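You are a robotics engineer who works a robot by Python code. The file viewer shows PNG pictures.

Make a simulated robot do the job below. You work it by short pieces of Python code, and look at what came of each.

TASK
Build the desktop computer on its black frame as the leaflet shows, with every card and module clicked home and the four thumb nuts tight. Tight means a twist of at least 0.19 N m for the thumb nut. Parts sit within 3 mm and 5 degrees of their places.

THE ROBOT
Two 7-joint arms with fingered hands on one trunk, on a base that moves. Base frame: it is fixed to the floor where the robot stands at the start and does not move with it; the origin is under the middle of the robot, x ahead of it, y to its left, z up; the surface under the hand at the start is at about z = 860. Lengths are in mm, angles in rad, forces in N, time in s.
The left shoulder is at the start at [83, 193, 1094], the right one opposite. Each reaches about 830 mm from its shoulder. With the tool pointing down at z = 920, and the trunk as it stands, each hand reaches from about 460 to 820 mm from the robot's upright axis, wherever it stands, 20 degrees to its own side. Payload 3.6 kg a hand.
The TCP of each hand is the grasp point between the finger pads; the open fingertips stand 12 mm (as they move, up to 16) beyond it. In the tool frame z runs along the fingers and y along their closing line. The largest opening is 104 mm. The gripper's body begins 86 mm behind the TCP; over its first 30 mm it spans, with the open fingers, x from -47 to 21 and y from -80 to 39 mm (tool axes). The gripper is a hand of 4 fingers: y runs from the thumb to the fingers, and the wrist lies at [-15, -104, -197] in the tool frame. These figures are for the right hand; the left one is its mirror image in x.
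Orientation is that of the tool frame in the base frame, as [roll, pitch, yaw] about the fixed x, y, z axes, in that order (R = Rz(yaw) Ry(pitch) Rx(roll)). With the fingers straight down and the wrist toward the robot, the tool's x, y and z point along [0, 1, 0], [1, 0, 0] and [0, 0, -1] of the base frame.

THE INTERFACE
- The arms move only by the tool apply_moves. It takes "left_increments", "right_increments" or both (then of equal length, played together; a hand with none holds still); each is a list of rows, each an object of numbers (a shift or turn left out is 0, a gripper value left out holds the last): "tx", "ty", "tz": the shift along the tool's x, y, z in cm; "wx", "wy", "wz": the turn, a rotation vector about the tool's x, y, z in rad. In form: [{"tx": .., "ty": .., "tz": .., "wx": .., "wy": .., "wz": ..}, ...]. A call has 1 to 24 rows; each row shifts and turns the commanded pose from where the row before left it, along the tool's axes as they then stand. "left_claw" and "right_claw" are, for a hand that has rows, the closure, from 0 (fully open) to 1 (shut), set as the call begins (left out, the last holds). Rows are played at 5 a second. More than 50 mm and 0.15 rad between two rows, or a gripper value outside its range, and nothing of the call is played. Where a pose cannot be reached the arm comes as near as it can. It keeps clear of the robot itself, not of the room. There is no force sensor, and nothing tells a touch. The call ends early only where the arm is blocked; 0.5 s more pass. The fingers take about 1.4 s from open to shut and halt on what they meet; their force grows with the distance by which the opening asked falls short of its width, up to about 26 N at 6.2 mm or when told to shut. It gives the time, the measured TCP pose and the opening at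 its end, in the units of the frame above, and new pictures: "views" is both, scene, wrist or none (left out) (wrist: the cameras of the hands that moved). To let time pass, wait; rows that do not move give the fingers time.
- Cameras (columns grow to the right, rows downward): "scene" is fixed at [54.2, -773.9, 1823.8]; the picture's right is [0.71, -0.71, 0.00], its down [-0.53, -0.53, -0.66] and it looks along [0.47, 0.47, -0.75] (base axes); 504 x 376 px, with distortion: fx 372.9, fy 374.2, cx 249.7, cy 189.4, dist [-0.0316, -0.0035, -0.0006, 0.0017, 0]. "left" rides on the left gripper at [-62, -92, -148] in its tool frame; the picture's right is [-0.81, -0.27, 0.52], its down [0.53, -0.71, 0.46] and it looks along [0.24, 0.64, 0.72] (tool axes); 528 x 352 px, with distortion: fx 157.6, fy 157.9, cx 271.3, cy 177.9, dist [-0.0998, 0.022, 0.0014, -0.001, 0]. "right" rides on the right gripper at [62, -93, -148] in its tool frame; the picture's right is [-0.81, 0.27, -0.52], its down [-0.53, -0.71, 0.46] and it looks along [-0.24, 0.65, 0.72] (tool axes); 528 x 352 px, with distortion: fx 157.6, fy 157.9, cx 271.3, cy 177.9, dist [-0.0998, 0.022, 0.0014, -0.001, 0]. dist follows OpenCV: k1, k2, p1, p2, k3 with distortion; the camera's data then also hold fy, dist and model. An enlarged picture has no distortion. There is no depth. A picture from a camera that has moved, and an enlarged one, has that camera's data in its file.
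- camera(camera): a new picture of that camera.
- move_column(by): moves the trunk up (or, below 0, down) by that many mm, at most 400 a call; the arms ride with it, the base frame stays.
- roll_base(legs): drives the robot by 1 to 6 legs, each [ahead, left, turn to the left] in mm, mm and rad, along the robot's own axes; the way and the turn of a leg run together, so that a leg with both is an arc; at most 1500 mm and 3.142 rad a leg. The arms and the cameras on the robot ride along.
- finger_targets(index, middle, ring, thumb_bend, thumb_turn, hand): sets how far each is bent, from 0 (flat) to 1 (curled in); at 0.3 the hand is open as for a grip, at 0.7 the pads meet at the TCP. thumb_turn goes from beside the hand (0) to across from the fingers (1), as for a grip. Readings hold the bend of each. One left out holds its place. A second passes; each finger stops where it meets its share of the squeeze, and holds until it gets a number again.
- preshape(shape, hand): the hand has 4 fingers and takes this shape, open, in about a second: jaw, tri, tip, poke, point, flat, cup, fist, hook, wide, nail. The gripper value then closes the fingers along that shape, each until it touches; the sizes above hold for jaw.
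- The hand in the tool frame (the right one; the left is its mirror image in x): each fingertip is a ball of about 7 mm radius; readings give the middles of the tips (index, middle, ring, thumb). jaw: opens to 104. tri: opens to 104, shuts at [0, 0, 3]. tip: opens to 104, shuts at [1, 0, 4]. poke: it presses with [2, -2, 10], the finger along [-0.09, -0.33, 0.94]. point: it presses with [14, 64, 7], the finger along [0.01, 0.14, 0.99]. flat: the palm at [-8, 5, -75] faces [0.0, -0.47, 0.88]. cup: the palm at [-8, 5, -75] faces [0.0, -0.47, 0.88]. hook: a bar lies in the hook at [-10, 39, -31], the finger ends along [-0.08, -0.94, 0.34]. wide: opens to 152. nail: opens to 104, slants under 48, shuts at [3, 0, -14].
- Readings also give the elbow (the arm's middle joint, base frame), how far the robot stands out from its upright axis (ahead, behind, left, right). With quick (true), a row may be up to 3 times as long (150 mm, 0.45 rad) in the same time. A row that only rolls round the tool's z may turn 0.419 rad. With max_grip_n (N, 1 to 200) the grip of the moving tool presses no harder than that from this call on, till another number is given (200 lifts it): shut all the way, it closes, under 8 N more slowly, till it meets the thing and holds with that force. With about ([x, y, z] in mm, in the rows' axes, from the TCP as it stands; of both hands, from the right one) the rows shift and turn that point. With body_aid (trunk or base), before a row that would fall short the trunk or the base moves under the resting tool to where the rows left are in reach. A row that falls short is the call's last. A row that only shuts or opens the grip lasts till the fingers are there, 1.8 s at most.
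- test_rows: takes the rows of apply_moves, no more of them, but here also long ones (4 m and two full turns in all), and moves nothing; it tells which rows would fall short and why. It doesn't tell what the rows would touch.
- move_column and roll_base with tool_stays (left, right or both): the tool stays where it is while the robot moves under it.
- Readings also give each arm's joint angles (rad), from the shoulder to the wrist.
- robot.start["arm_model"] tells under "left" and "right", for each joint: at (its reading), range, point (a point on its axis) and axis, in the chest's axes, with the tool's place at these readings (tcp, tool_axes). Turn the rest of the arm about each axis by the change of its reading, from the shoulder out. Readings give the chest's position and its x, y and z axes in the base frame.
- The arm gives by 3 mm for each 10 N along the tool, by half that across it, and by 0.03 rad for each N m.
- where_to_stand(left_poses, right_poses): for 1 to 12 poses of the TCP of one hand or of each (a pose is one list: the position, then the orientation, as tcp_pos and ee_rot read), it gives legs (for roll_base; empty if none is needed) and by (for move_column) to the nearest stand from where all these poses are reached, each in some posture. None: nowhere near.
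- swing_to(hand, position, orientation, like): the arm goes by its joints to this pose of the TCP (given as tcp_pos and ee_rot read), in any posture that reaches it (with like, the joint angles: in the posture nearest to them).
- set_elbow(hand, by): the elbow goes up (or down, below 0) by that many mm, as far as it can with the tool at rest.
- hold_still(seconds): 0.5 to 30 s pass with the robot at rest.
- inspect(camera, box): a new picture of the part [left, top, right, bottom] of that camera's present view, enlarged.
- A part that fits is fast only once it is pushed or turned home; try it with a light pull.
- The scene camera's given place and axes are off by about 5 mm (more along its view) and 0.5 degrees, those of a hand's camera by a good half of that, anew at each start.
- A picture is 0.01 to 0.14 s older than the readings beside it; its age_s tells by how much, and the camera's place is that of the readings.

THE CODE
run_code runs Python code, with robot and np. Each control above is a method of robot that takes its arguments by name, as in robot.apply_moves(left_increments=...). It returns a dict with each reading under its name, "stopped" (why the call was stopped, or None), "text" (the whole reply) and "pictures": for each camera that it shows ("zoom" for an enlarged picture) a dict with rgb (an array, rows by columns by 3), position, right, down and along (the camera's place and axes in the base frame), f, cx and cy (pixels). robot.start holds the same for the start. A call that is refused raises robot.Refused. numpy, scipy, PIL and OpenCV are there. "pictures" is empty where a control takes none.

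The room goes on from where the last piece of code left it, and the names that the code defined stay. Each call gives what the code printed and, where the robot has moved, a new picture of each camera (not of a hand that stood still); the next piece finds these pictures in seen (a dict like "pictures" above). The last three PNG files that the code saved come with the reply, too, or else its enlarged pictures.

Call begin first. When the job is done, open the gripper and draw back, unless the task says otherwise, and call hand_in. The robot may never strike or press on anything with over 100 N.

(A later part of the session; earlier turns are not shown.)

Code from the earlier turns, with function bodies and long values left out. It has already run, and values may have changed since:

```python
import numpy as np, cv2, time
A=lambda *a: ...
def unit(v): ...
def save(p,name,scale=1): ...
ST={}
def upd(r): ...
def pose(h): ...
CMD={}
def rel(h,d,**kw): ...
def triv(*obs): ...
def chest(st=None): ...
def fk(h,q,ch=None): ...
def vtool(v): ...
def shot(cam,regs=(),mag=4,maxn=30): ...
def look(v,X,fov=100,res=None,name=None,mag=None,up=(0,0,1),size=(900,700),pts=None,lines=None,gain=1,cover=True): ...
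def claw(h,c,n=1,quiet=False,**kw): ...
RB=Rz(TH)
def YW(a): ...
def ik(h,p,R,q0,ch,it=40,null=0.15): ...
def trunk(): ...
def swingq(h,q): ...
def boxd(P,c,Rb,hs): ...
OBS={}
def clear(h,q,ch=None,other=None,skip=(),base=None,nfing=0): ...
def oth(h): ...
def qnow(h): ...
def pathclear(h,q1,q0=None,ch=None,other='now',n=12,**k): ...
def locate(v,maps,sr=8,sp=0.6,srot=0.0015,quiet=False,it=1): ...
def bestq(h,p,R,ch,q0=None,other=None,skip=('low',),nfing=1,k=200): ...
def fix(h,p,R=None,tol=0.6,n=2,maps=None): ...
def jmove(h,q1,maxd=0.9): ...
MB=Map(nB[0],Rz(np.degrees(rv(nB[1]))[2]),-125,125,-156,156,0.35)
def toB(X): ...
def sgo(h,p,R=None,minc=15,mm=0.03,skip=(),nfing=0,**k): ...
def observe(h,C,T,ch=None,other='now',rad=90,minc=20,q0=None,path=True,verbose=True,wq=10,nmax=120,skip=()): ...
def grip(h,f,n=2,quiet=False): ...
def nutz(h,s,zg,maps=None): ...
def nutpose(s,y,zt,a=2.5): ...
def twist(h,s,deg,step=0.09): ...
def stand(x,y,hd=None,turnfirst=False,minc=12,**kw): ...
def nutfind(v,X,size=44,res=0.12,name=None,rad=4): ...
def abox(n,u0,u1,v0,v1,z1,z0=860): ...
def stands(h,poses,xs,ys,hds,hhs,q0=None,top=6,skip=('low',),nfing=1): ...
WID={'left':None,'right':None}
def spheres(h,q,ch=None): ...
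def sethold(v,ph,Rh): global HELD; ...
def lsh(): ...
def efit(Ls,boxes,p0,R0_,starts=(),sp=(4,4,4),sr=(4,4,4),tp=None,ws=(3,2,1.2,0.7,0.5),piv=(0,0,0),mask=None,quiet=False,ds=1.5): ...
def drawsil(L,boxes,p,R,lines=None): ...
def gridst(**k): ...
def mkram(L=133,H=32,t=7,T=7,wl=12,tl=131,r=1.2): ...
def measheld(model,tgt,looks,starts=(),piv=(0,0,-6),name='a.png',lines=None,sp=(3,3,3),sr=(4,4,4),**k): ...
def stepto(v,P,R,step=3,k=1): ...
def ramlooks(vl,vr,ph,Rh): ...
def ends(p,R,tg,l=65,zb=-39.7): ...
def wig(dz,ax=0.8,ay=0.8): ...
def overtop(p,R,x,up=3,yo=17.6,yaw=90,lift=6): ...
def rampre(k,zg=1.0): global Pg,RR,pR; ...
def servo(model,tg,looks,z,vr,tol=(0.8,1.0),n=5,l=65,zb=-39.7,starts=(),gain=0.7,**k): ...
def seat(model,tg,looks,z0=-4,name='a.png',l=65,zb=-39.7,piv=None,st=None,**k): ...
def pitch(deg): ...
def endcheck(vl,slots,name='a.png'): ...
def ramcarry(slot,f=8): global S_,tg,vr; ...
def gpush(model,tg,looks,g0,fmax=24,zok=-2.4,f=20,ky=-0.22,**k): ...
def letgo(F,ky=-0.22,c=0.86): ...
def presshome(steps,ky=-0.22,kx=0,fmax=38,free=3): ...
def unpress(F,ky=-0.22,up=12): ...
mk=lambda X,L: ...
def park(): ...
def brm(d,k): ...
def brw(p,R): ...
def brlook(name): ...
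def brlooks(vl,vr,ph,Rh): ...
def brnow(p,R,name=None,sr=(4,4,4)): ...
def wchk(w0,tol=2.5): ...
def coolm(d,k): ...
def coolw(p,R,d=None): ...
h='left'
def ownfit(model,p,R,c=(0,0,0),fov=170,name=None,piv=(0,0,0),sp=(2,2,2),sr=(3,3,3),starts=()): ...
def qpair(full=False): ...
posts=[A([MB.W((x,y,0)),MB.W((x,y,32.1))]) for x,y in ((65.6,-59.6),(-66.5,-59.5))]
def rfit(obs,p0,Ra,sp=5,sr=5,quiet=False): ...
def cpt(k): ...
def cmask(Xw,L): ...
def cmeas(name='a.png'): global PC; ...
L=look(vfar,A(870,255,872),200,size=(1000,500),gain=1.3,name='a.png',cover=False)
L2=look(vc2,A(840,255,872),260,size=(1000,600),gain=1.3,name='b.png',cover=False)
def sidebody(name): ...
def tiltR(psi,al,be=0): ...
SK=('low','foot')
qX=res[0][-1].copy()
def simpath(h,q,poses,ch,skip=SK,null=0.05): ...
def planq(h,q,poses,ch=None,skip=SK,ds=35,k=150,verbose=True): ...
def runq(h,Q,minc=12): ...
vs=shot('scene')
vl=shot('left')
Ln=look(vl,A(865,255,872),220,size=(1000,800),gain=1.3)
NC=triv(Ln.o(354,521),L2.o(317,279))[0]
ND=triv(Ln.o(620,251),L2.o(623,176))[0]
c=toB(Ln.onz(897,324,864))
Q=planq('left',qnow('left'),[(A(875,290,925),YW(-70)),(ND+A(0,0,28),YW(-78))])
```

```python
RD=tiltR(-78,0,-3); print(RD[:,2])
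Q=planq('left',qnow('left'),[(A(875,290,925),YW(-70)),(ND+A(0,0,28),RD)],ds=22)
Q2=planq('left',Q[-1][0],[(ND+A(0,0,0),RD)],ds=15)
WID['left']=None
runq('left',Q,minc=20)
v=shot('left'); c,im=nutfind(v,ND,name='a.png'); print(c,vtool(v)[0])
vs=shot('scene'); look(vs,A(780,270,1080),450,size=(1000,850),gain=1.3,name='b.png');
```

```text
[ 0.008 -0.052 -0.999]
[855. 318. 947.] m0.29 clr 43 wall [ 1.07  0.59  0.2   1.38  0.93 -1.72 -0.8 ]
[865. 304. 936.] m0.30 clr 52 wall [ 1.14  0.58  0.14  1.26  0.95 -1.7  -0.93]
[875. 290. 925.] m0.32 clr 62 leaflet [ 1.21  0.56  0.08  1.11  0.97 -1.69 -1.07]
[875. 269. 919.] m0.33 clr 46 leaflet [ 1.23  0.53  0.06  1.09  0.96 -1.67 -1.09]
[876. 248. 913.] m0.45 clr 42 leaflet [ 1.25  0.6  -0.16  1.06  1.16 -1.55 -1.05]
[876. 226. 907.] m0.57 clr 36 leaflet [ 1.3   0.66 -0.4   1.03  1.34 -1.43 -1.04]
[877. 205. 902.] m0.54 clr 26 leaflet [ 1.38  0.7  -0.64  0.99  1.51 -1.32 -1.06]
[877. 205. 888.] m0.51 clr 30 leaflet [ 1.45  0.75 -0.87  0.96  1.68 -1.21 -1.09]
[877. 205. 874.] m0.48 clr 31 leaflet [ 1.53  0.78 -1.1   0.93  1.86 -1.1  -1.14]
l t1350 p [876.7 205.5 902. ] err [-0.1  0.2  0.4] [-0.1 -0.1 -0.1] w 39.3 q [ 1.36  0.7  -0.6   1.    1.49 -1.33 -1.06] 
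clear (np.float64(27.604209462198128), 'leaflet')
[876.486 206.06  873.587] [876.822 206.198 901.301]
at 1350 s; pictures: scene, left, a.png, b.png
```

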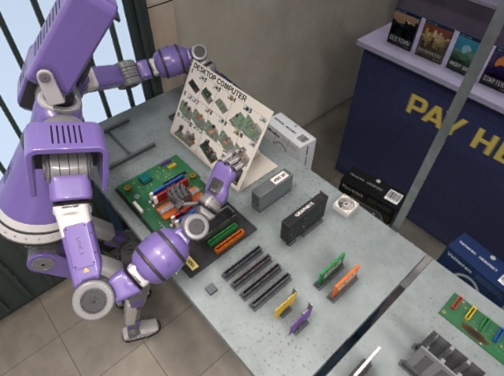

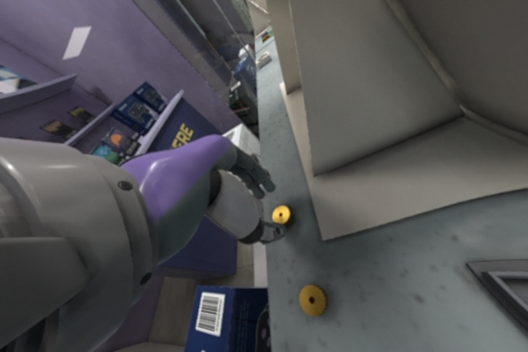

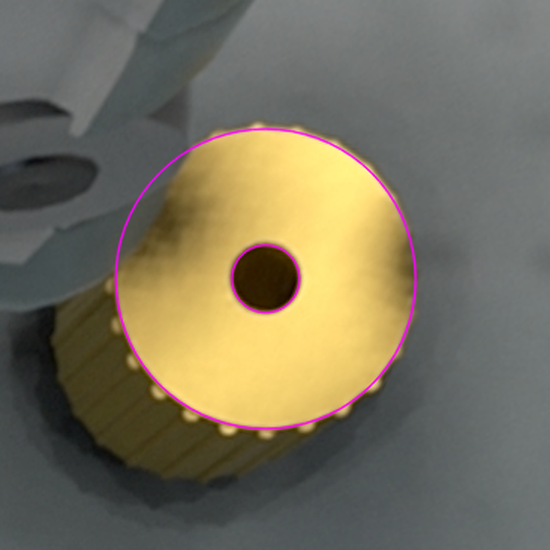

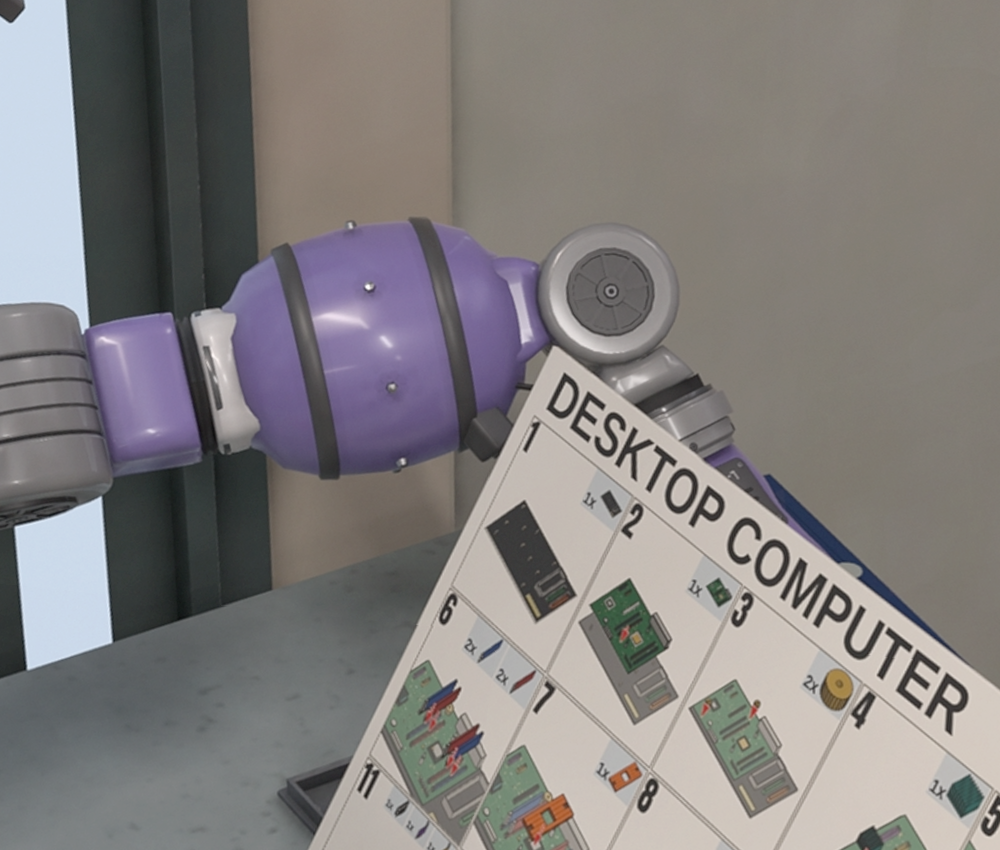

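```python
print(nutpose(A(0,0,0),0,0))
ND=c.copy(); pg=ND+A(0,0,-0.3)-RD@A(0,2.0,0)
Q2=planq('left',qnow('left'),[(pg+A(0,0,6),RD)],ds=12); runq('left',Q2,minc=20)
fix('left',pg+A(0,0,6),RD,n=1); rel('left',(0,0,-6),step=3); fix('left',pg,RD,n=1)
v=shot('left'); c,im=nutfind(v,ND); pt,Rt=vtool(v); print('nut in tool',Rt.T@(c-pt))
look(v,ND,90,size=(900,750),gain=1.4,name='a.png');
```

```text
(array([0.655, 2.464, 0.   ]), array([[ 0.062,  0.998,  0.   ],
       [ 0.998, -0.062,  0.   ],
       [ 0.   ,  0.   , -1.   ]]))
[876. 207. 890.] m0.53 clr 32 leaflet [ 1.43  0.75 -0.83  0.98  1.66 -1.22 -1.08]
[876. 208. 879.] m0.50 clr 35 leaflet [ 1.51  0.79 -1.06  0.95  1.83 -1.12 -1.12]
l t1352 p [876.9 208.5 880. ] err [0.7 0.5 0.8] [-0.1 -0.1 -0.1] w 39.3 q [ 1.49  0.79 -1.02  0.96  1.81 -1.13 -1.12] 
clear (np.float64(35.046681425827174), 'leaflet')
fix left [ 0.31  0.1  -1.15] [-0.06 -0.08  0.  ] q [ 1.49  0.78 -1.02  0.95  1.81 -1.13 -1.12]
l t1353 p [876.3 207.7 873.6] err [-0.   0.1  1.1] [ 0.2 -0.  -0.2] w 39.2 q [ 1.49  0.77 -1.02  0.94  1.8  -1.13 -1.13] 
fix left [-0.06 -0.55  0.39] [ 0.29  0.05 -0.11] q [ 1.49  0.77 -1.02  0.94  1.8  -1.13 -1.13]
nut in tool [-0.843  2.466  0.1  ]
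at 1353 s; pictures: scene, left, a.png
```

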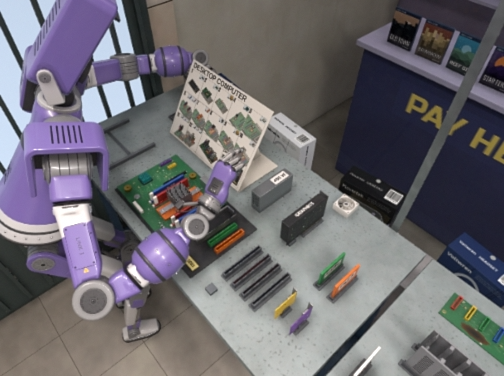

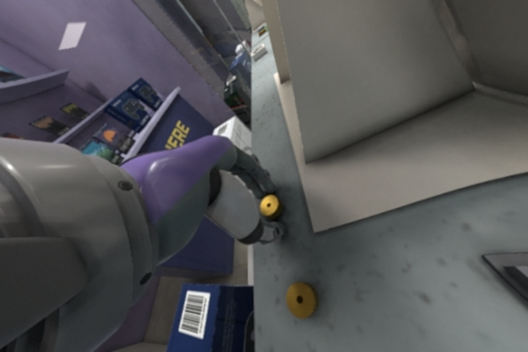

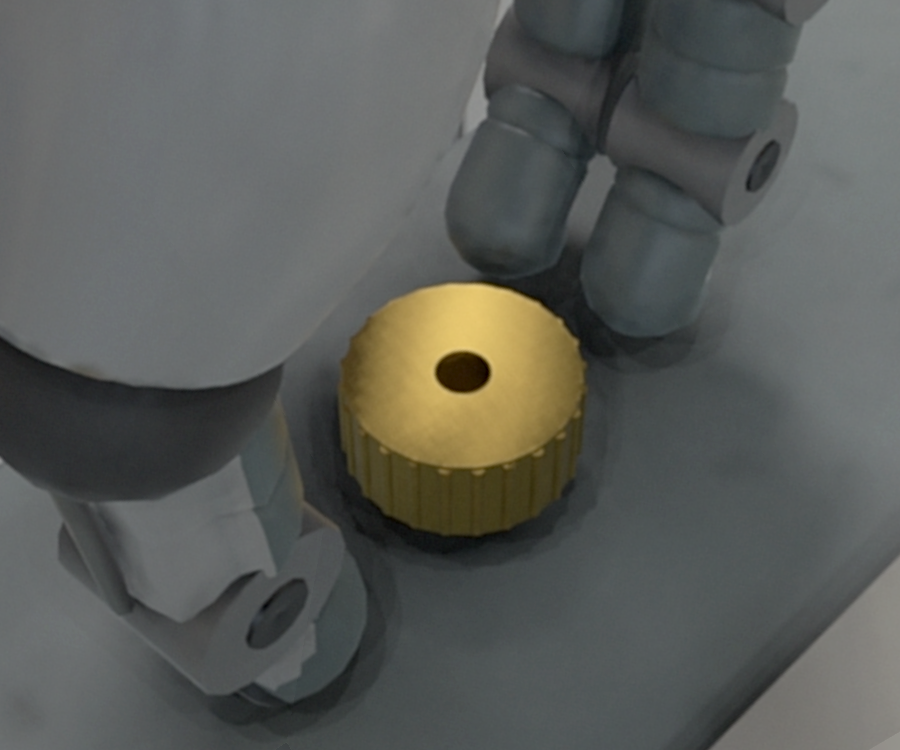

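```python
claw('left',0.72,max_grip_n=10); grip('left',10)
v=shot('left'); c,im0=nutfind(v,ND); pt,Rt=vtool(v); print('nut in tool',Rt.T@(c-pt)); sethold(v,c,RB); H0=Rt.T@(c-pt)
rel('left',(0,0,12),step=3)
upd(robot.hold_still(seconds=3))
v=shot('left'); pt,Rt=vtool(v); c,im1=nutfind(v,pt+Rt@H0); print('nut in tool',Rt.T@(c-pt),ST['left_width'],ST['left_fingertips'])
save(np.hstack([im0,im1]),'a.png',1.4)
```

```text
left claw 0.72 w 27.8 [[-8.7, 21.9, 4.4], [7.8, 21.7, 4.2], [24.8, -6.8, -55.3], [0.2, -23.3, 3.0]] [0.58, 0.58, 0.95, 0.59, 1.0] 
left claw 1.0 w 16.8 [[-8.9, 14.2, 3.6], [7.8, 13.9, 3.9], [25.5, -5.2, -65.1], [0.2, -17.5, 3.4]] [0.64, 0.64, 1.0, 0.62, 1.0] 
nut in tool [ 0.682  0.416 -0.366]
l t1358 p [877.  209.1 883.6] err [ 0.6  0.8 -0.7] [ 0.4  0.1 -0.2] w 16.7 q [ 1.5   0.79 -1.02  0.96  1.8  -1.15 -1.11] 
nut in tool [ 1.179  0.378 -0.369] 16.9 [[-8.8, 13.3, 4.4], [9.8, 14.0, 4.0], [24.3, -4.1, -66.4], [0.8, -18.2, 3.1]]
at 1361 s; pictures: scene, left, a.png
```

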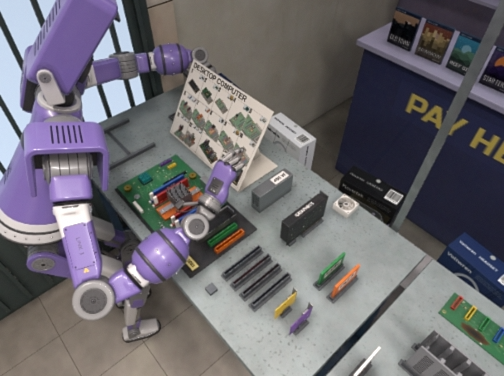

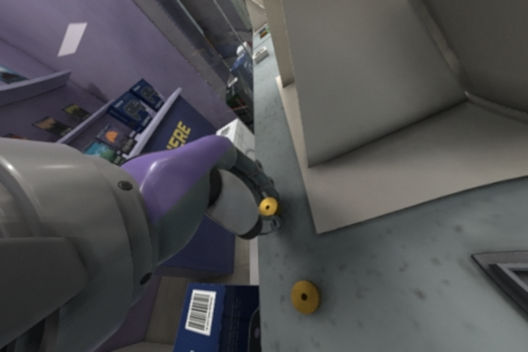

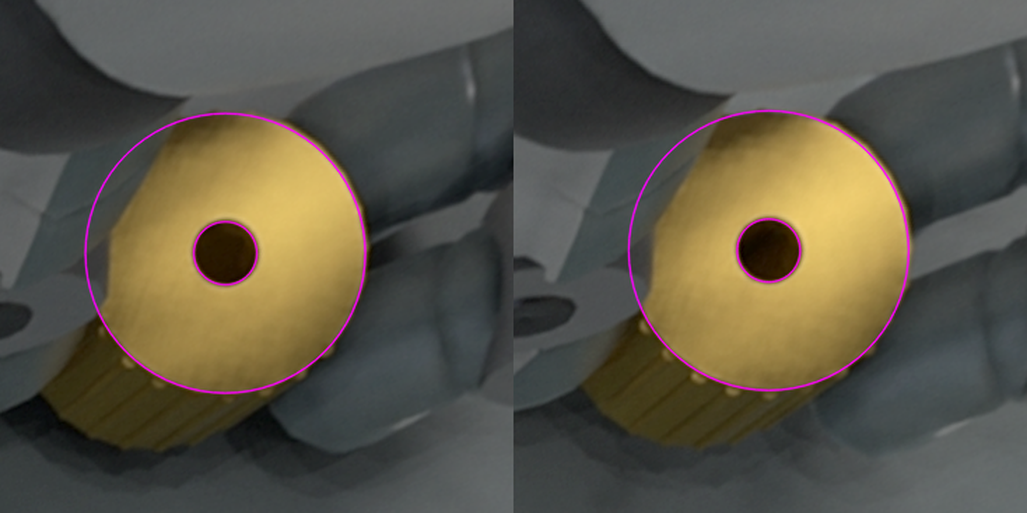

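```python
pX,RX=fk('left',qX)[:2]
Qb=planq('left',qnow('left'),[(ND+A(0,4,28),RD),(A(875,290,925),YW(-70)),(pX,RX)],ds=22,verbose=False)
print([round(x[3][0]) for x in Qb],Qb[-1][0].round(2),qX.round(2))
runq('left',Qb,minc=20); wchk(16.9,1.5)
swingq('left',qX)
stand(80,177,-22); wchk(16.9,1.5)
stand(-50,180,-22); wchk(16.9,1.5)
PO1w=MB.W((65.5,-59.65,32.0)); PO2w=MB.W((-66.4,-59.7,32.1))
for nm,s,ys in (('PO1',PO1w,(-50,-115)),('PO2',PO2w,(-65,-130))):
    print(nm); stands('left',[(s+A(0,0,50),YW(-90))]+[(s+A(0,0,8),YW(y)) for y in ys],(-120,-60,0),(-200,-120,-40,40),(-20,0),(108,),q0=A(1.4,1.0,-0.8,1.5,1.8,-1.3,-1.0),top=4,skip=('low','ramL','ramR','cool2','io'))
```

```text
[36, 31, 29, 32, 42, 45, 43, 39] [ 1.02  0.58  0.28  1.49  0.87 -1.75 -0.69] [ 1.01  0.61  0.24  1.49  0.91 -1.73 -0.67]
l t1369 p [845.8 332.7 959.8] err [-0.   1.2  0.2] [ 0.1 -0.4 -0.2] w 16.5 q [ 1.01  0.6   0.26  1.5   0.9  -1.74 -0.68] 
clear (np.float64(36.05959500444578), 'wall')
l t1369 p [846.9 331.  957.1] err [ 0.2 -0.6 -0.9] [ 0.1 -0.3 -0.3] w 16.5 q [ 1.    0.61  0.24  1.5   0.91 -1.72 -0.67] 
base [ 79.6   177.9   -21.887] t 1371.1 out [591.0, 260.0, 526.0, 501.0] 
base [-43.6   176.8   -21.887] t 1372.8 out [590.0, 260.0, 525.0, 501.0] 
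PO1
99 (0, -40, 0, 108) m0.66 clr 111 table [ 1.66  0.39 -1.2   1.48  1.62 -1.25 -0.66]
95 (-60, -40, -20, 108) m0.63 clr 111 table [ 1.55  0.8  -1.03  1.53  1.66 -1.25 -0.7 ]
92 (-60, 40, -20, 108) m0.62 clr 111 table [ 1.62  0.59 -1.09  1.4   1.57 -1.23 -0.61]
91 (0, -120, 0, 108) m0.61 clr 111 table [ 1.62  0.58 -1.14  1.56  1.69 -1.3  -0.78]
PO2
89 (-120, 40, -20, 108) m0.60 clr 111 table [ 1.55  0.71 -1.09  1.76  1.49 -1.19 -0.37]
79 (-60, -40, 0, 108) m0.53 clr 111 table [ 1.6   0.52 -1.2   1.83  1.53 -1.22 -0.44]
78 (-120, -40, 0, 108) m0.52 clr 111 table [ 1.65  0.43 -1.19  1.55  1.61 -1.25 -0.63]
77 (-60, 40, 0, 108) m0.52 clr 111 table [ 1.65  0.29 -1.27  1.69  1.46 -1.18 -0.35]
at 1373 s; pictures: scene, right, left
```

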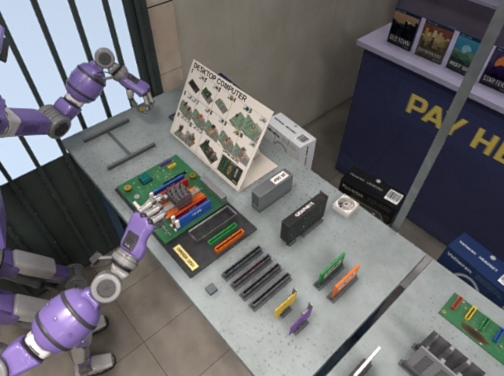

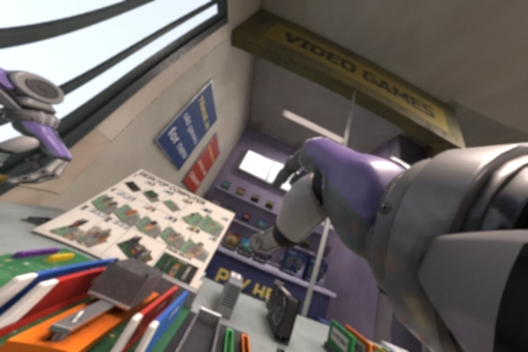

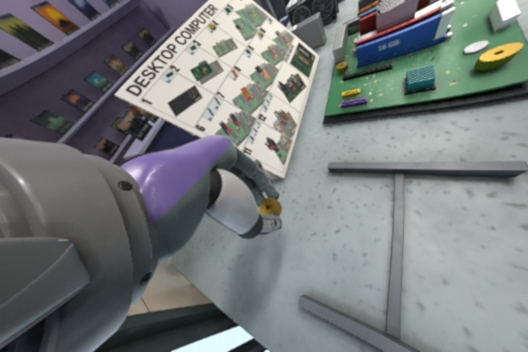

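```python
stand(-75,-20,-22); wchk(16.6,1.5)
q,m,_=ik('left',A(510,60,1000),tiltR(-80,0,-3),A(1.55,0.8,-1.03,1.53,1.66,-1.25,-0.7),chest()); print(q,m,pathclear('left',q))
Qb=[]
jmove('left',q,0.5); wchk(16.6,1.5)
stand(-75,-20,-12); wchk(16.6,1.5)
oS=[spheres('left',ik('left',p,YW(y),qnow('left'),chest())[0]) for p,y in ((PO1w+A(0,0,70),-80),(PO1w+A(0,0,8),-50),(PO1w+A(0,0,8),-115))]
o=observe('right',MB.W((130,-270,115)),PO1w,other=oS,minc=22)
o2=observe('right',MB.W((40,-290,105)),PO1w,other=oS,minc=22)
```

```text
base [-81.    -12.3   -22.002] t 1375.2 out [590.0, 260.0, 526.0, 501.0] 
[ 1.51   1.155 -0.944  1.582  1.85  -1.218 -0.774] 0.7894287031235121 (np.float64(57.162300416453405), 'low')
l t1376 p [ 571.3   83.1 1013.6] err [-0.2  0.   1. ] [0.2 0.2 0.1] w 15.8 q [ 1.18  0.79 -0.15  1.52  1.22 -1.57 -0.7 ] 
l t1378 p [ 544.1   51.7 1017.3] err [-1.2  0.4 -0.3] [-0.2  0.1 -0.1] w 16.0 q [ 1.32  0.96 -0.52  1.55  1.52 -1.4  -0.74] 
l t1379 p [ 508.4   59.1 1002.4] err [-0.9 -0.7  0.7] [-0.  -0.1 -0.2] w 16.0 q [ 1.47  1.14 -0.88  1.58  1.83 -1.24 -0.77] 
base [-74.6   -25.3   -11.631] t 1380.7 out [571.0, 260.0, 536.0, 501.0] 
37 cands
424 cands
sc9 q [ 1.54  0.54 -1.17  1.08 -0.33  0.58  0.47] tcp [ 617. -211. 1027.] z [ 0.91  0.26 -0.33] cam [ 466. -310.  985.] clr 42 other path 27 low m0.63
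sc11 q [ 1.63  0.49 -1.31  0.94 -0.27  0.71  0.62] tcp [ 613. -200. 1006.] z [ 0.81  0.35 -0.47] cam [ 466. -310.  985.] clr 37 other path 14 low m0.49
sc12 q [ 1.52  0.56 -1.15  1.18 -0.54  0.47  0.48] tcp [ 617. -210. 1023.] z [ 0.94  0.17 -0.29] cam [ 466. -310.  985.] clr 33 other path 25 other m0.73
at 1381 s; pictures: scene, right, left
```

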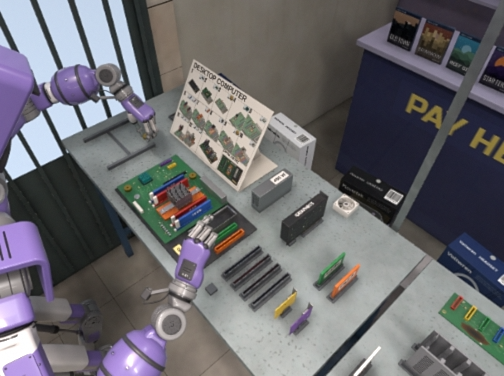

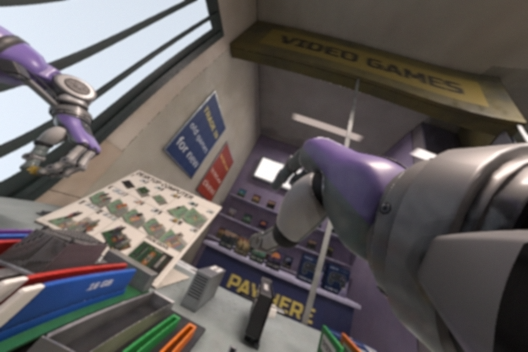

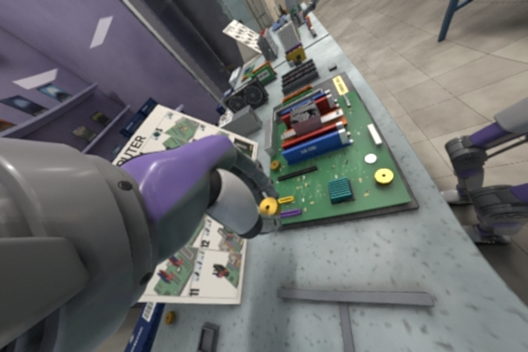

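```python
jmove('right',o2[0][1],0.7); wchk(16.3,1.5)
RN=tiltR(-82,0,-3)
sgo('left',PO1w+A(0,0,75),RN,step=20,skip=('low',)); wchk(16.3,1.5)
sgo('left',PO1w+A(0,0,30)-RN@A(1,0.4,0),RN,step=8,skip=('low','cool2','ramL','ramR','io')); wchk(16.3,1.5)
vl,vr=qpair(); pt,Rt=vtool(vr); c,im=nutfind(vr,pt+Rt@H0); print('nut in tool',Rt.T@(c-pt),'rel post',c-PO1w,ST['left_fingertips'])
La=look(vl,PO1w+A(0,0,15),100,size=(900,800),gain=1.4,name='a.png',lines=posts); Lb=look(vr,PO1w+A(0,0,20),100,size=(900,800),gain=1.4,name='b.png',lines=posts)
```

```text
r t1382 p [ 450.7 -300.8 1040.1] err [-0.4 -0.1 -0.9] [-0.1 -0.1  0.1] w 64.6 q [ 0.61  0.73 -0.29  1.8  -0.14  0.37  0.83] 
r t1384 p [ 541.6 -230.3 1017.5] err [ 0.8  0.3 -0.2] [ 0.1 -0.2 -0. ] w 64.6 q [ 1.06  0.62 -0.71  1.43 -0.27  0.48  0.67] 
r t1385 p [ 616.6 -210.2 1026.9] err [-0.1  0.3 -0.3] [-0.2 -0.  -0.2] w 64.6 q [ 1.53  0.54 -1.15  1.09 -0.36  0.58  0.49] 
l t1388 p [506.1 -82.  987.5] err [-0.1 -0.1  0.7] [0.  0.2 0.3] w 15.6 q [ 1.63  0.55 -1.03  1.38  1.57 -1.24 -0.61] 
l t1390 p [506.5 -82.8 942.4] err [ 1.3 -1.2  0.6] [ 0.   0.1 -0.1] w 15.6 q [ 1.56  0.54 -1.06  1.34  1.56 -1.17 -0.68] 
nut in tool [ 1.351  0.658 -0.354] rel post [ 1.41  -1.419 30.138] [[-9.2, 13.5, 4.1], [9.8, 14.1, 3.9], [24.3, -4.1, -66.4], [1.3, -17.9, 3.2]]
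at 1390 s; pictures: scene, right, left, a.png, b.png
```

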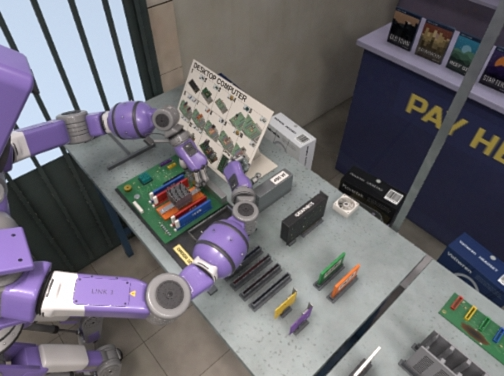

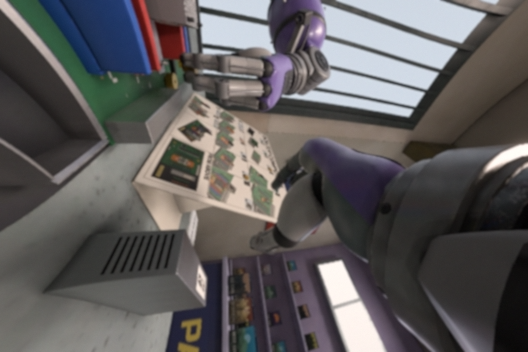

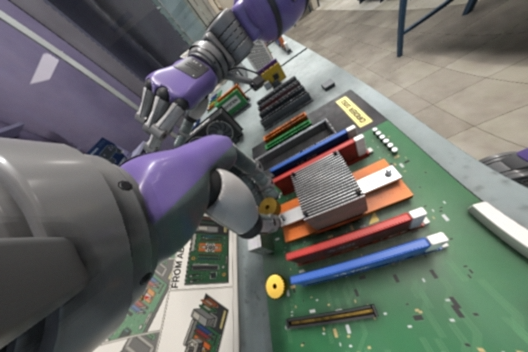

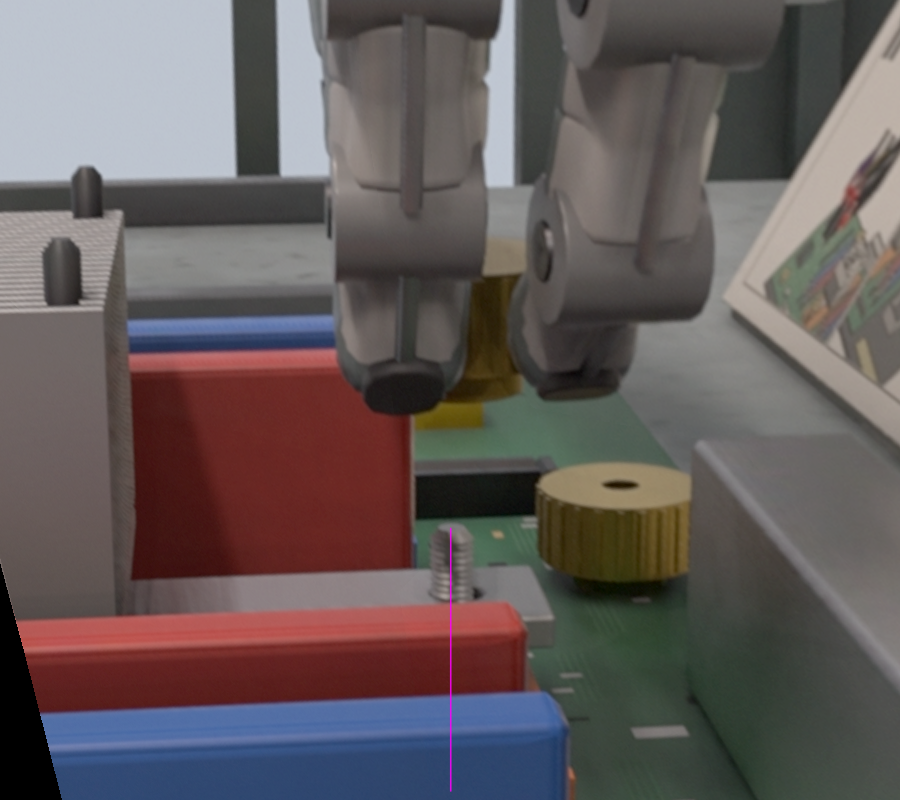

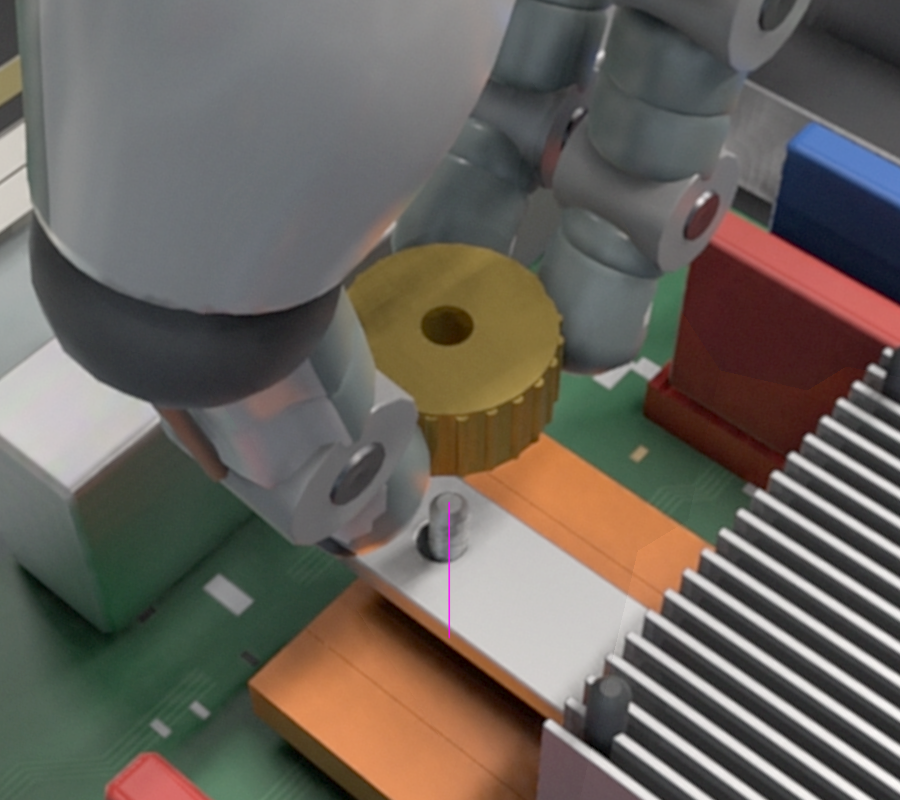

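```python
def cyl(c,R=np.eye(3),r=12.2,hh=15):
    a=np.radians(np.arange(0,361,6)); C=np.stack([np.cos(a),np.sin(a),0*a],1)
    return [C*r@R.T+c,(C*r-[0,0,hh])@R.T+c,C*2.6@R.T+c]
La=look(vl,c-A(0,0,8),50,size=(800,700),gain=1.6); Lb=look(vr,c-A(0,0,5),50,size=(800,700),gain=1.6)
save(np.hstack([La.draw(lines=cyl(c)),Lb.draw(lines=cyl(c))]),'a.png')
```

```text
at 1390 s; pictures: a.png
```

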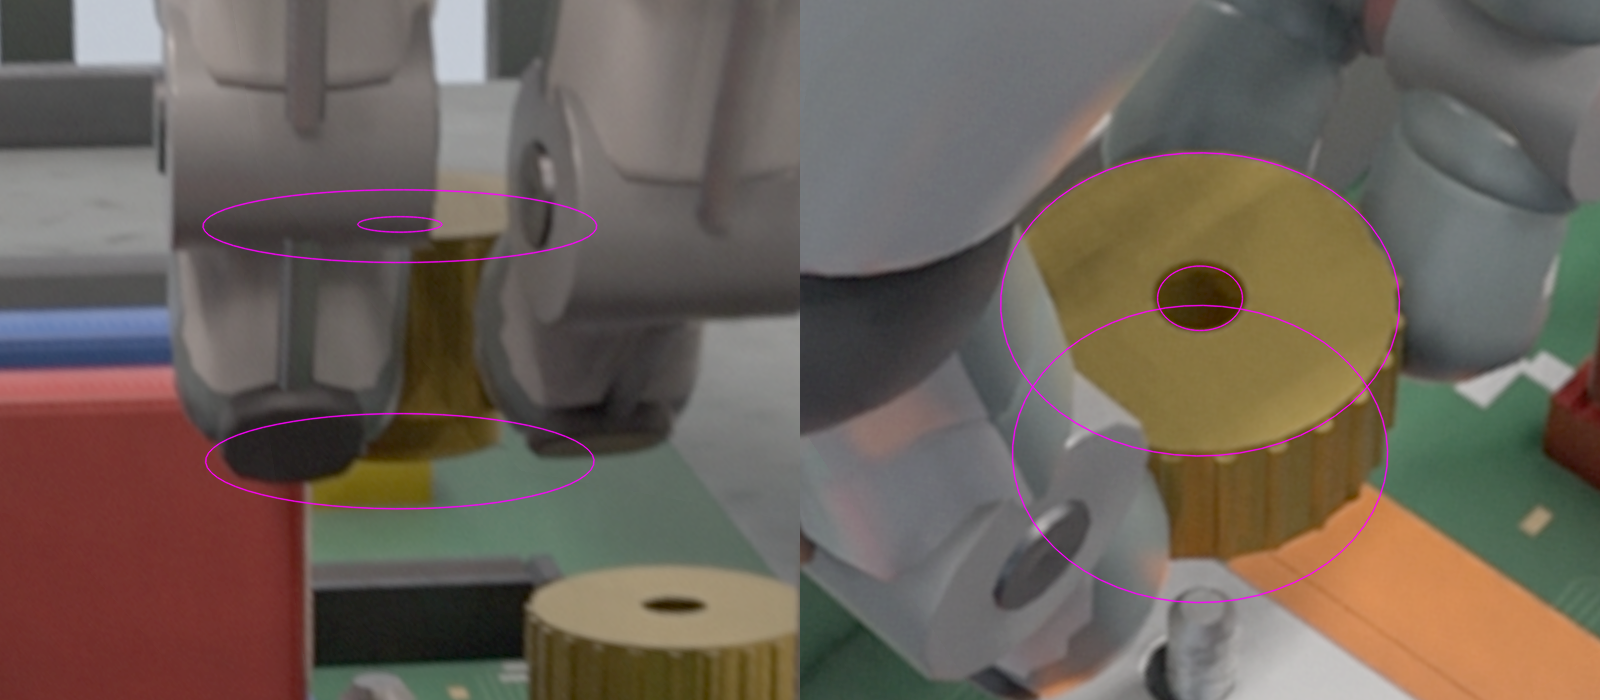

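```python
d=unit(vr.P[0]-c); c2=c+d/d[2]*1.1; H1=Rt.T@(c2-pt); print(H1)
def nutheld(s,H,show=None):
    v=shot(h,[MB.pts()],2.5,maxn=6); locate(v,[MB],quiet=True); pt,Rt=vtool(v); c,im=nutfind(v,pt+Rt@H,rad=2.5)
    print('nut-post',(c-s).round(2),'give',(pt-CMD[h][0]).round(2),'in tool',(Rt.T@(c-pt)).round(2),'w',ST[h+'_width']); return c,v,im
def nutover(s,H,z,n=4,tol=0.35):
    for i in range(n):
        c,v,im=nutheld(s,H); e=s+A(0,0,z)-c
        if np.linalg.norm(e[:2])<tol and abs(e[2])<0.8: break
        rel(h,e*(1 if i==0 else 0.8),step=3,quiet=True)
    return c,v,im
c,v,im=nutover(PO1w,H1,17,n=5)
vl=shot('right'); locate(vl.cover(MB.pts(),3,5),[MB],quiet=True)
La=look(vl,PO1w+A(0,0,8),70,size=(800,700),gain=1.6); Lb=look(v,PO1w+A(0,0,10),70,size=(800,700),gain=1.6)
save(np.hstack([La.draw(lines=cyl(c,hh=11)+posts),Lb.draw(lines=cyl(c,hh=11)+posts)]),'a.png')
```

```text
[ 0.841 -0.079 -1.493]
nut-post [ 0.82 -0.61 31.23] give [ 1.04 -1.2  -0.23] in tool [ 0.82 -0.14 -1.5 ] w 15.6
nut-post [-0.55 -0.35 16.51] give [ 0.49 -1.57 -0.72] in tool [ 0.83 -0.14 -1.5 ] w 15.6
nut-post [-0.64 -0.34 16.77] give [-0.01 -1.83 -0.85] in tool [ 0.8  -0.14 -1.5 ] w 16.0
nut-post [ 0.11  0.84 17.79] give [ 0.24 -1.36 -0.02] in tool [ 0.81 -0.57 -1.52] w 16.6
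nut-post [ 0.07 -0.11 15.93] give [ 0.28 -1.64 -1.25] in tool [ 0.81 -0.58 -1.52] w 16.6
at 1393 s; pictures: scene, left, a.png
```

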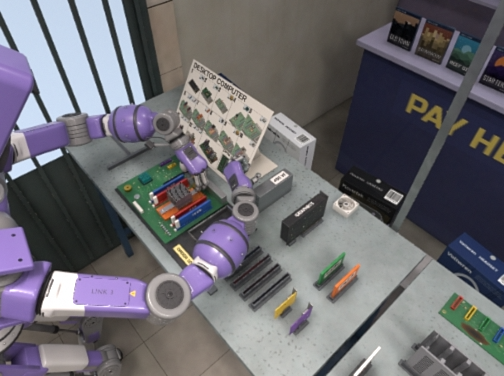

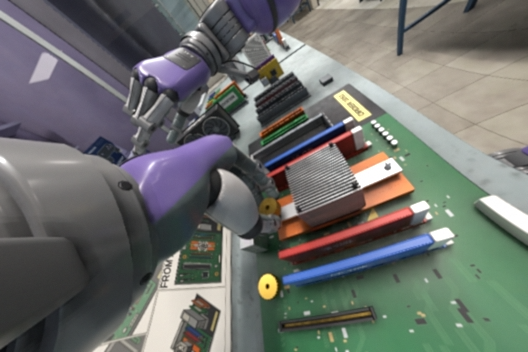

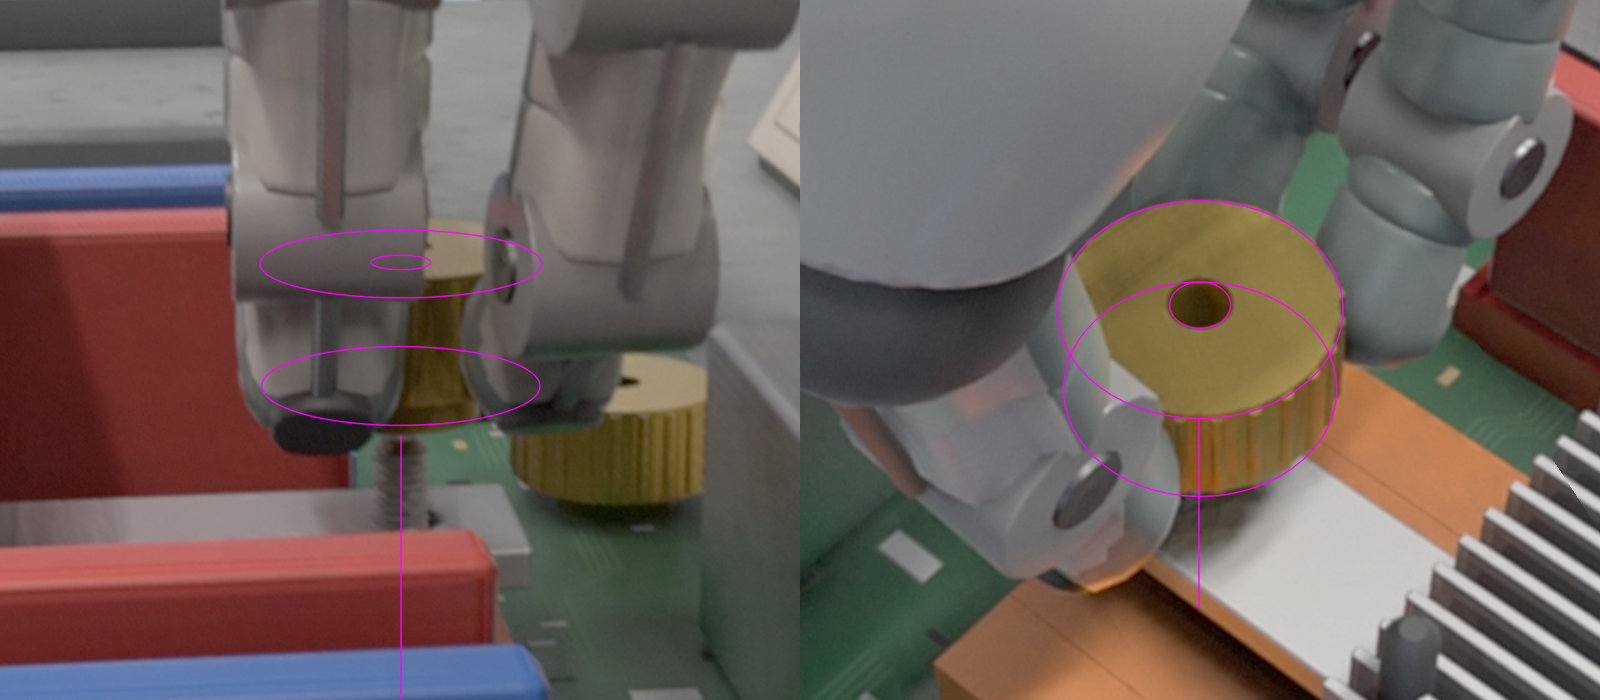

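```python
pt,Rt=vtool(v); d=unit(v.P[0]-c); c2=c+d/d[2]*1.35; H1=Rt.T@(c2-pt); print(H1,c2-PO1w)
c,v,im=nutover(PO1w,H1,16.5,n=5)
def nutshow(s,c,v):
    vl=shot(oth(h)); locate(vl.cover(MB.pts(),3,5),[MB],quiet=True)
    La=look(vl,s+A(0,0,8),60,size=(800,700),gain=1.6); Lb=look(v,s+A(0,0,10),70,size=(800,700),gain=1.6)
    save(np.hstack([La.draw(lines=cyl(c,hh=11)+posts),Lb.draw(lines=cyl(c,hh=11)+posts)]),'a.png')
nutshow(PO1w,c,v)
```

```text
[ 0.186 -1.481 -2.915] [-0.63   0.812 17.28 ]
nut-post [-0.67  0.85 18.17] give [ 0.29 -1.67 -1.22] in tool [ 0.19 -1.46 -2.91] w 16.6
nut-post [ 0.11  0.19 17.19] give [ 0.41 -1.48 -0.53] in tool [ 0.19 -1.47 -2.91] w 16.6
at 1393 s; pictures: scene, a.png
```

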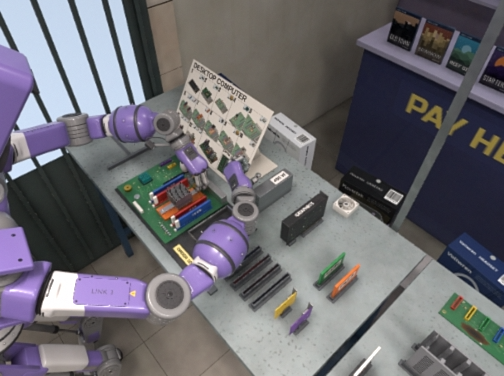

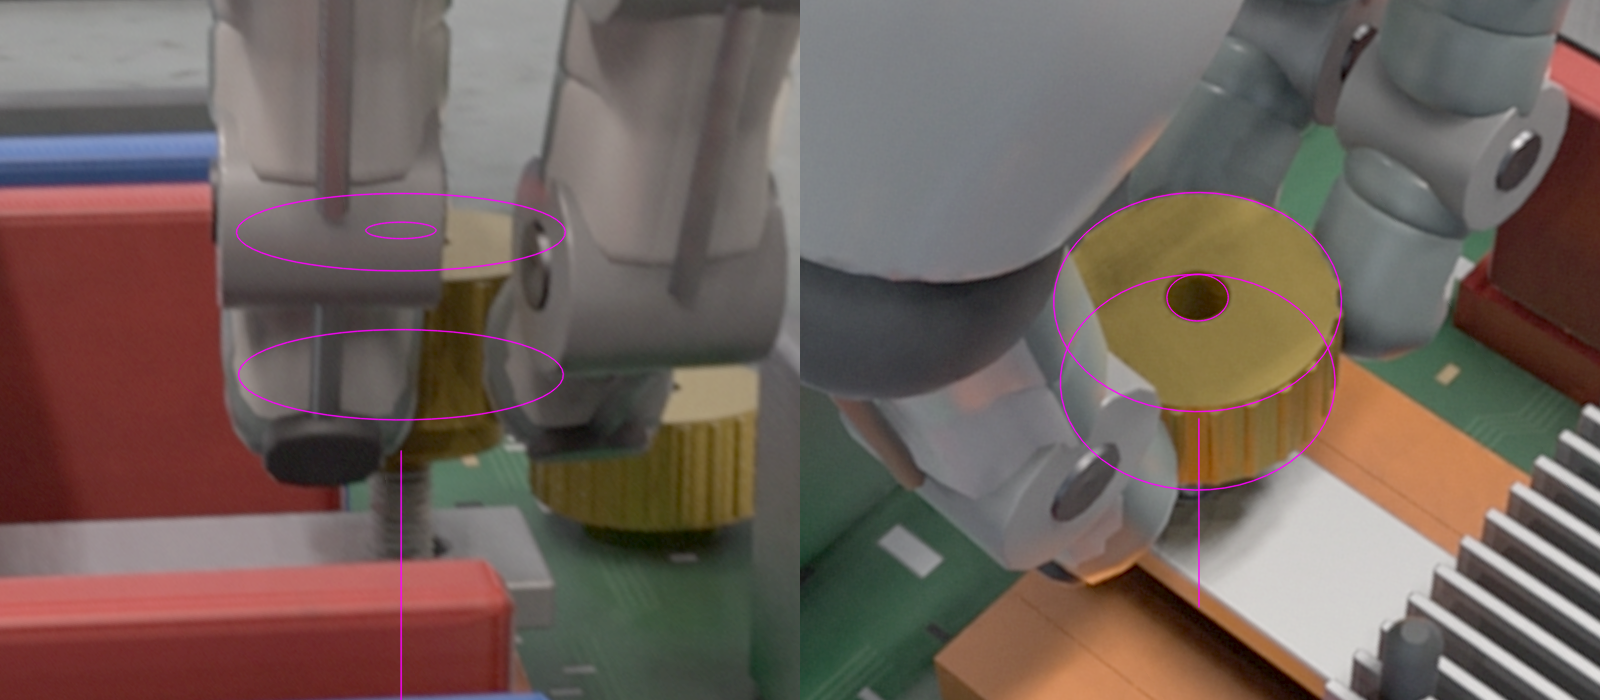

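```python
pt,Rt=vtool(v); d=unit(v.P[0]-c); c2=c-d/d[2]*1.0; H1=Rt.T@(c2-pt); print(H1,c2-PO1w)
e=(PO1w-c2)*[1,1,0]
rel(h,e*0.9+A(0,0,-0.6),quiet=True); c,v,im=nutheld(PO1w,H1)
for dz in (2,2,2,1.5,1):
    e=(PO1w-c)*[1,1,0]
    rel(h,e*0.5+A(0,0,-dz),step=1.2,quiet=True); c,v,im=nutheld(PO1w,H1)
    if (vtool(v)[0]-CMD[h][0])[2]>0.6: print('resists'); break
nutshow(PO1w,c,v)
```

```text
[ 0.65 -0.8  -1.88] [ 0.63  -0.489 16.19 ]
nut-post [-0.09  0.27 14.88] give [ 0.26 -1.16 -1.24] in tool [ 0.65 -0.8  -1.88] w 16.6
nut-post [-0.68  0.95 13.18] give [-0.36 -0.3  -0.94] in tool [ 0.63 -0.75 -1.88] w 16.7
nut-post [-0.5   0.35 11.03] give [-0.55 -0.56 -1.09] in tool [ 0.67 -0.88 -1.88] w 16.7
nut-post [0.   0.11 9.85] give [-0.19 -0.76 -0.27] in tool [ 0.57 -1.03 -1.89] w 17.2
nut-post [ 0.32 -0.26  9.29] give [-0.02 -0.92  0.67] in tool [ 0.7  -0.86 -1.88] w 17.1
resists
at 1397 s; pictures: scene, left, a.png
```

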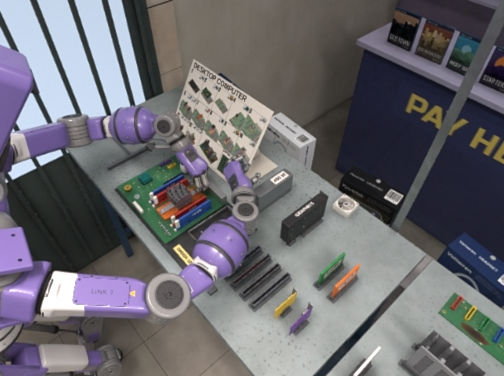

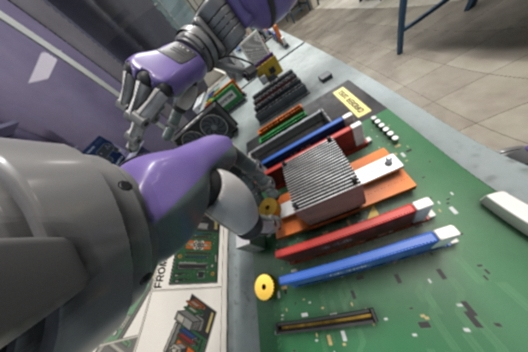

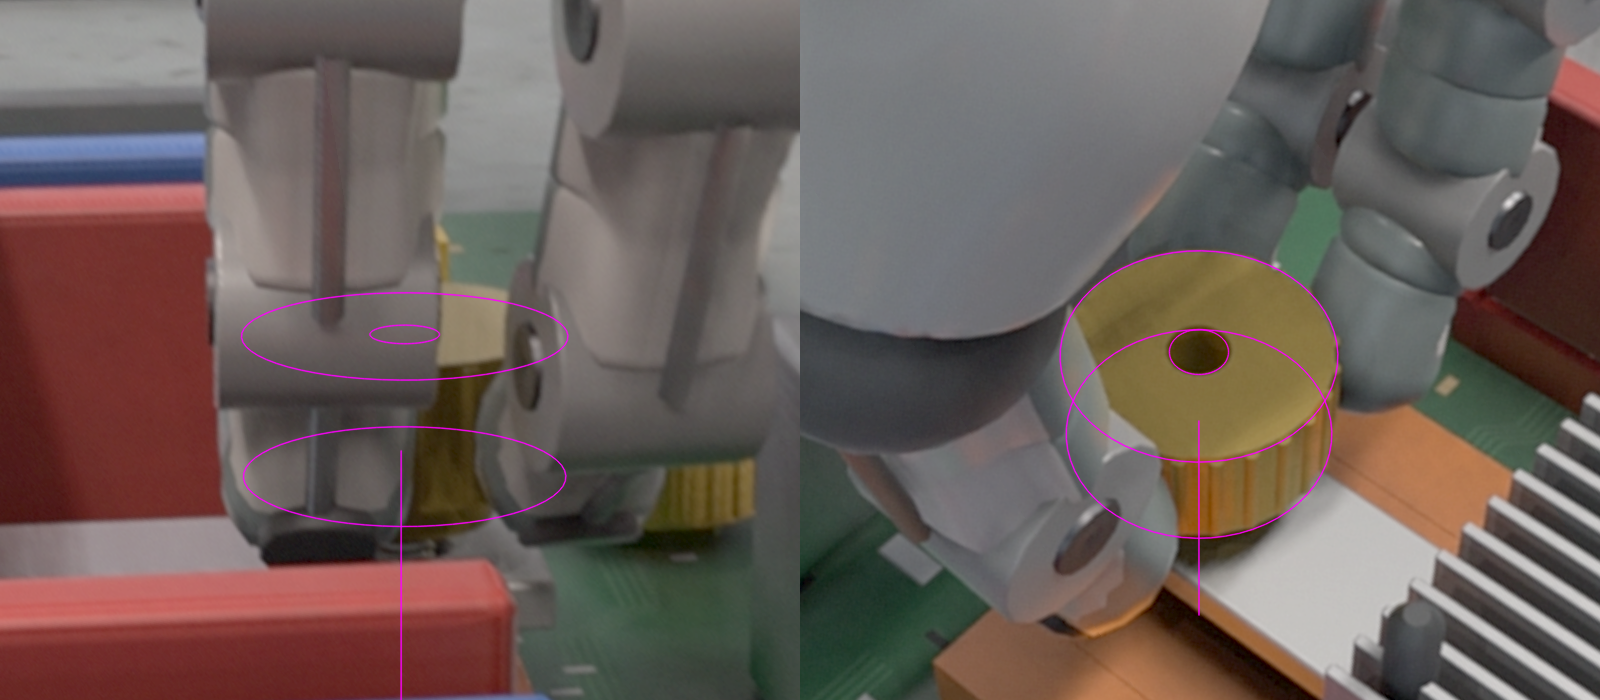

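```python
twist(h,PO1w,-28,0.12); c,v,im=nutheld(PO1w,H1)
claw(h,0.72)
z,e,v,im=nutz(h,PO1w,PO1w[2]+10); print(z-PO1w[2],e)
vl=shot('right'); locate(vl.cover(MB.pts(),3,5),[MB],quiet=True)
La=look(vl,PO1w+A(-10,0,20),110,size=(900,800),gain=1.5); Lb=look(v,PO1w+A(-10,-10,20),120,size=(900,800),gain=1.5)
save(np.hstack([La.im,Lb.im]),'a.png')
```

```text
nut-post [-0.04 -0.14  9.32] give [ 0.16 -0.86  0.7 ] in tool [-0.15 -0.79 -1.88] w 17.1
left claw 0.72 w 28.9 [[-8.9, 21.4, 3.8], [9.2, 21.6, 3.8], [24.8, -7.1, -55.6], [0.3, -23.5, 3.6]] [0.59, 0.59, 0.95, 0.59, 1.0] 
9.498056195534332 0.06904264275345397
at 1399 s; pictures: scene, left, a.png
```

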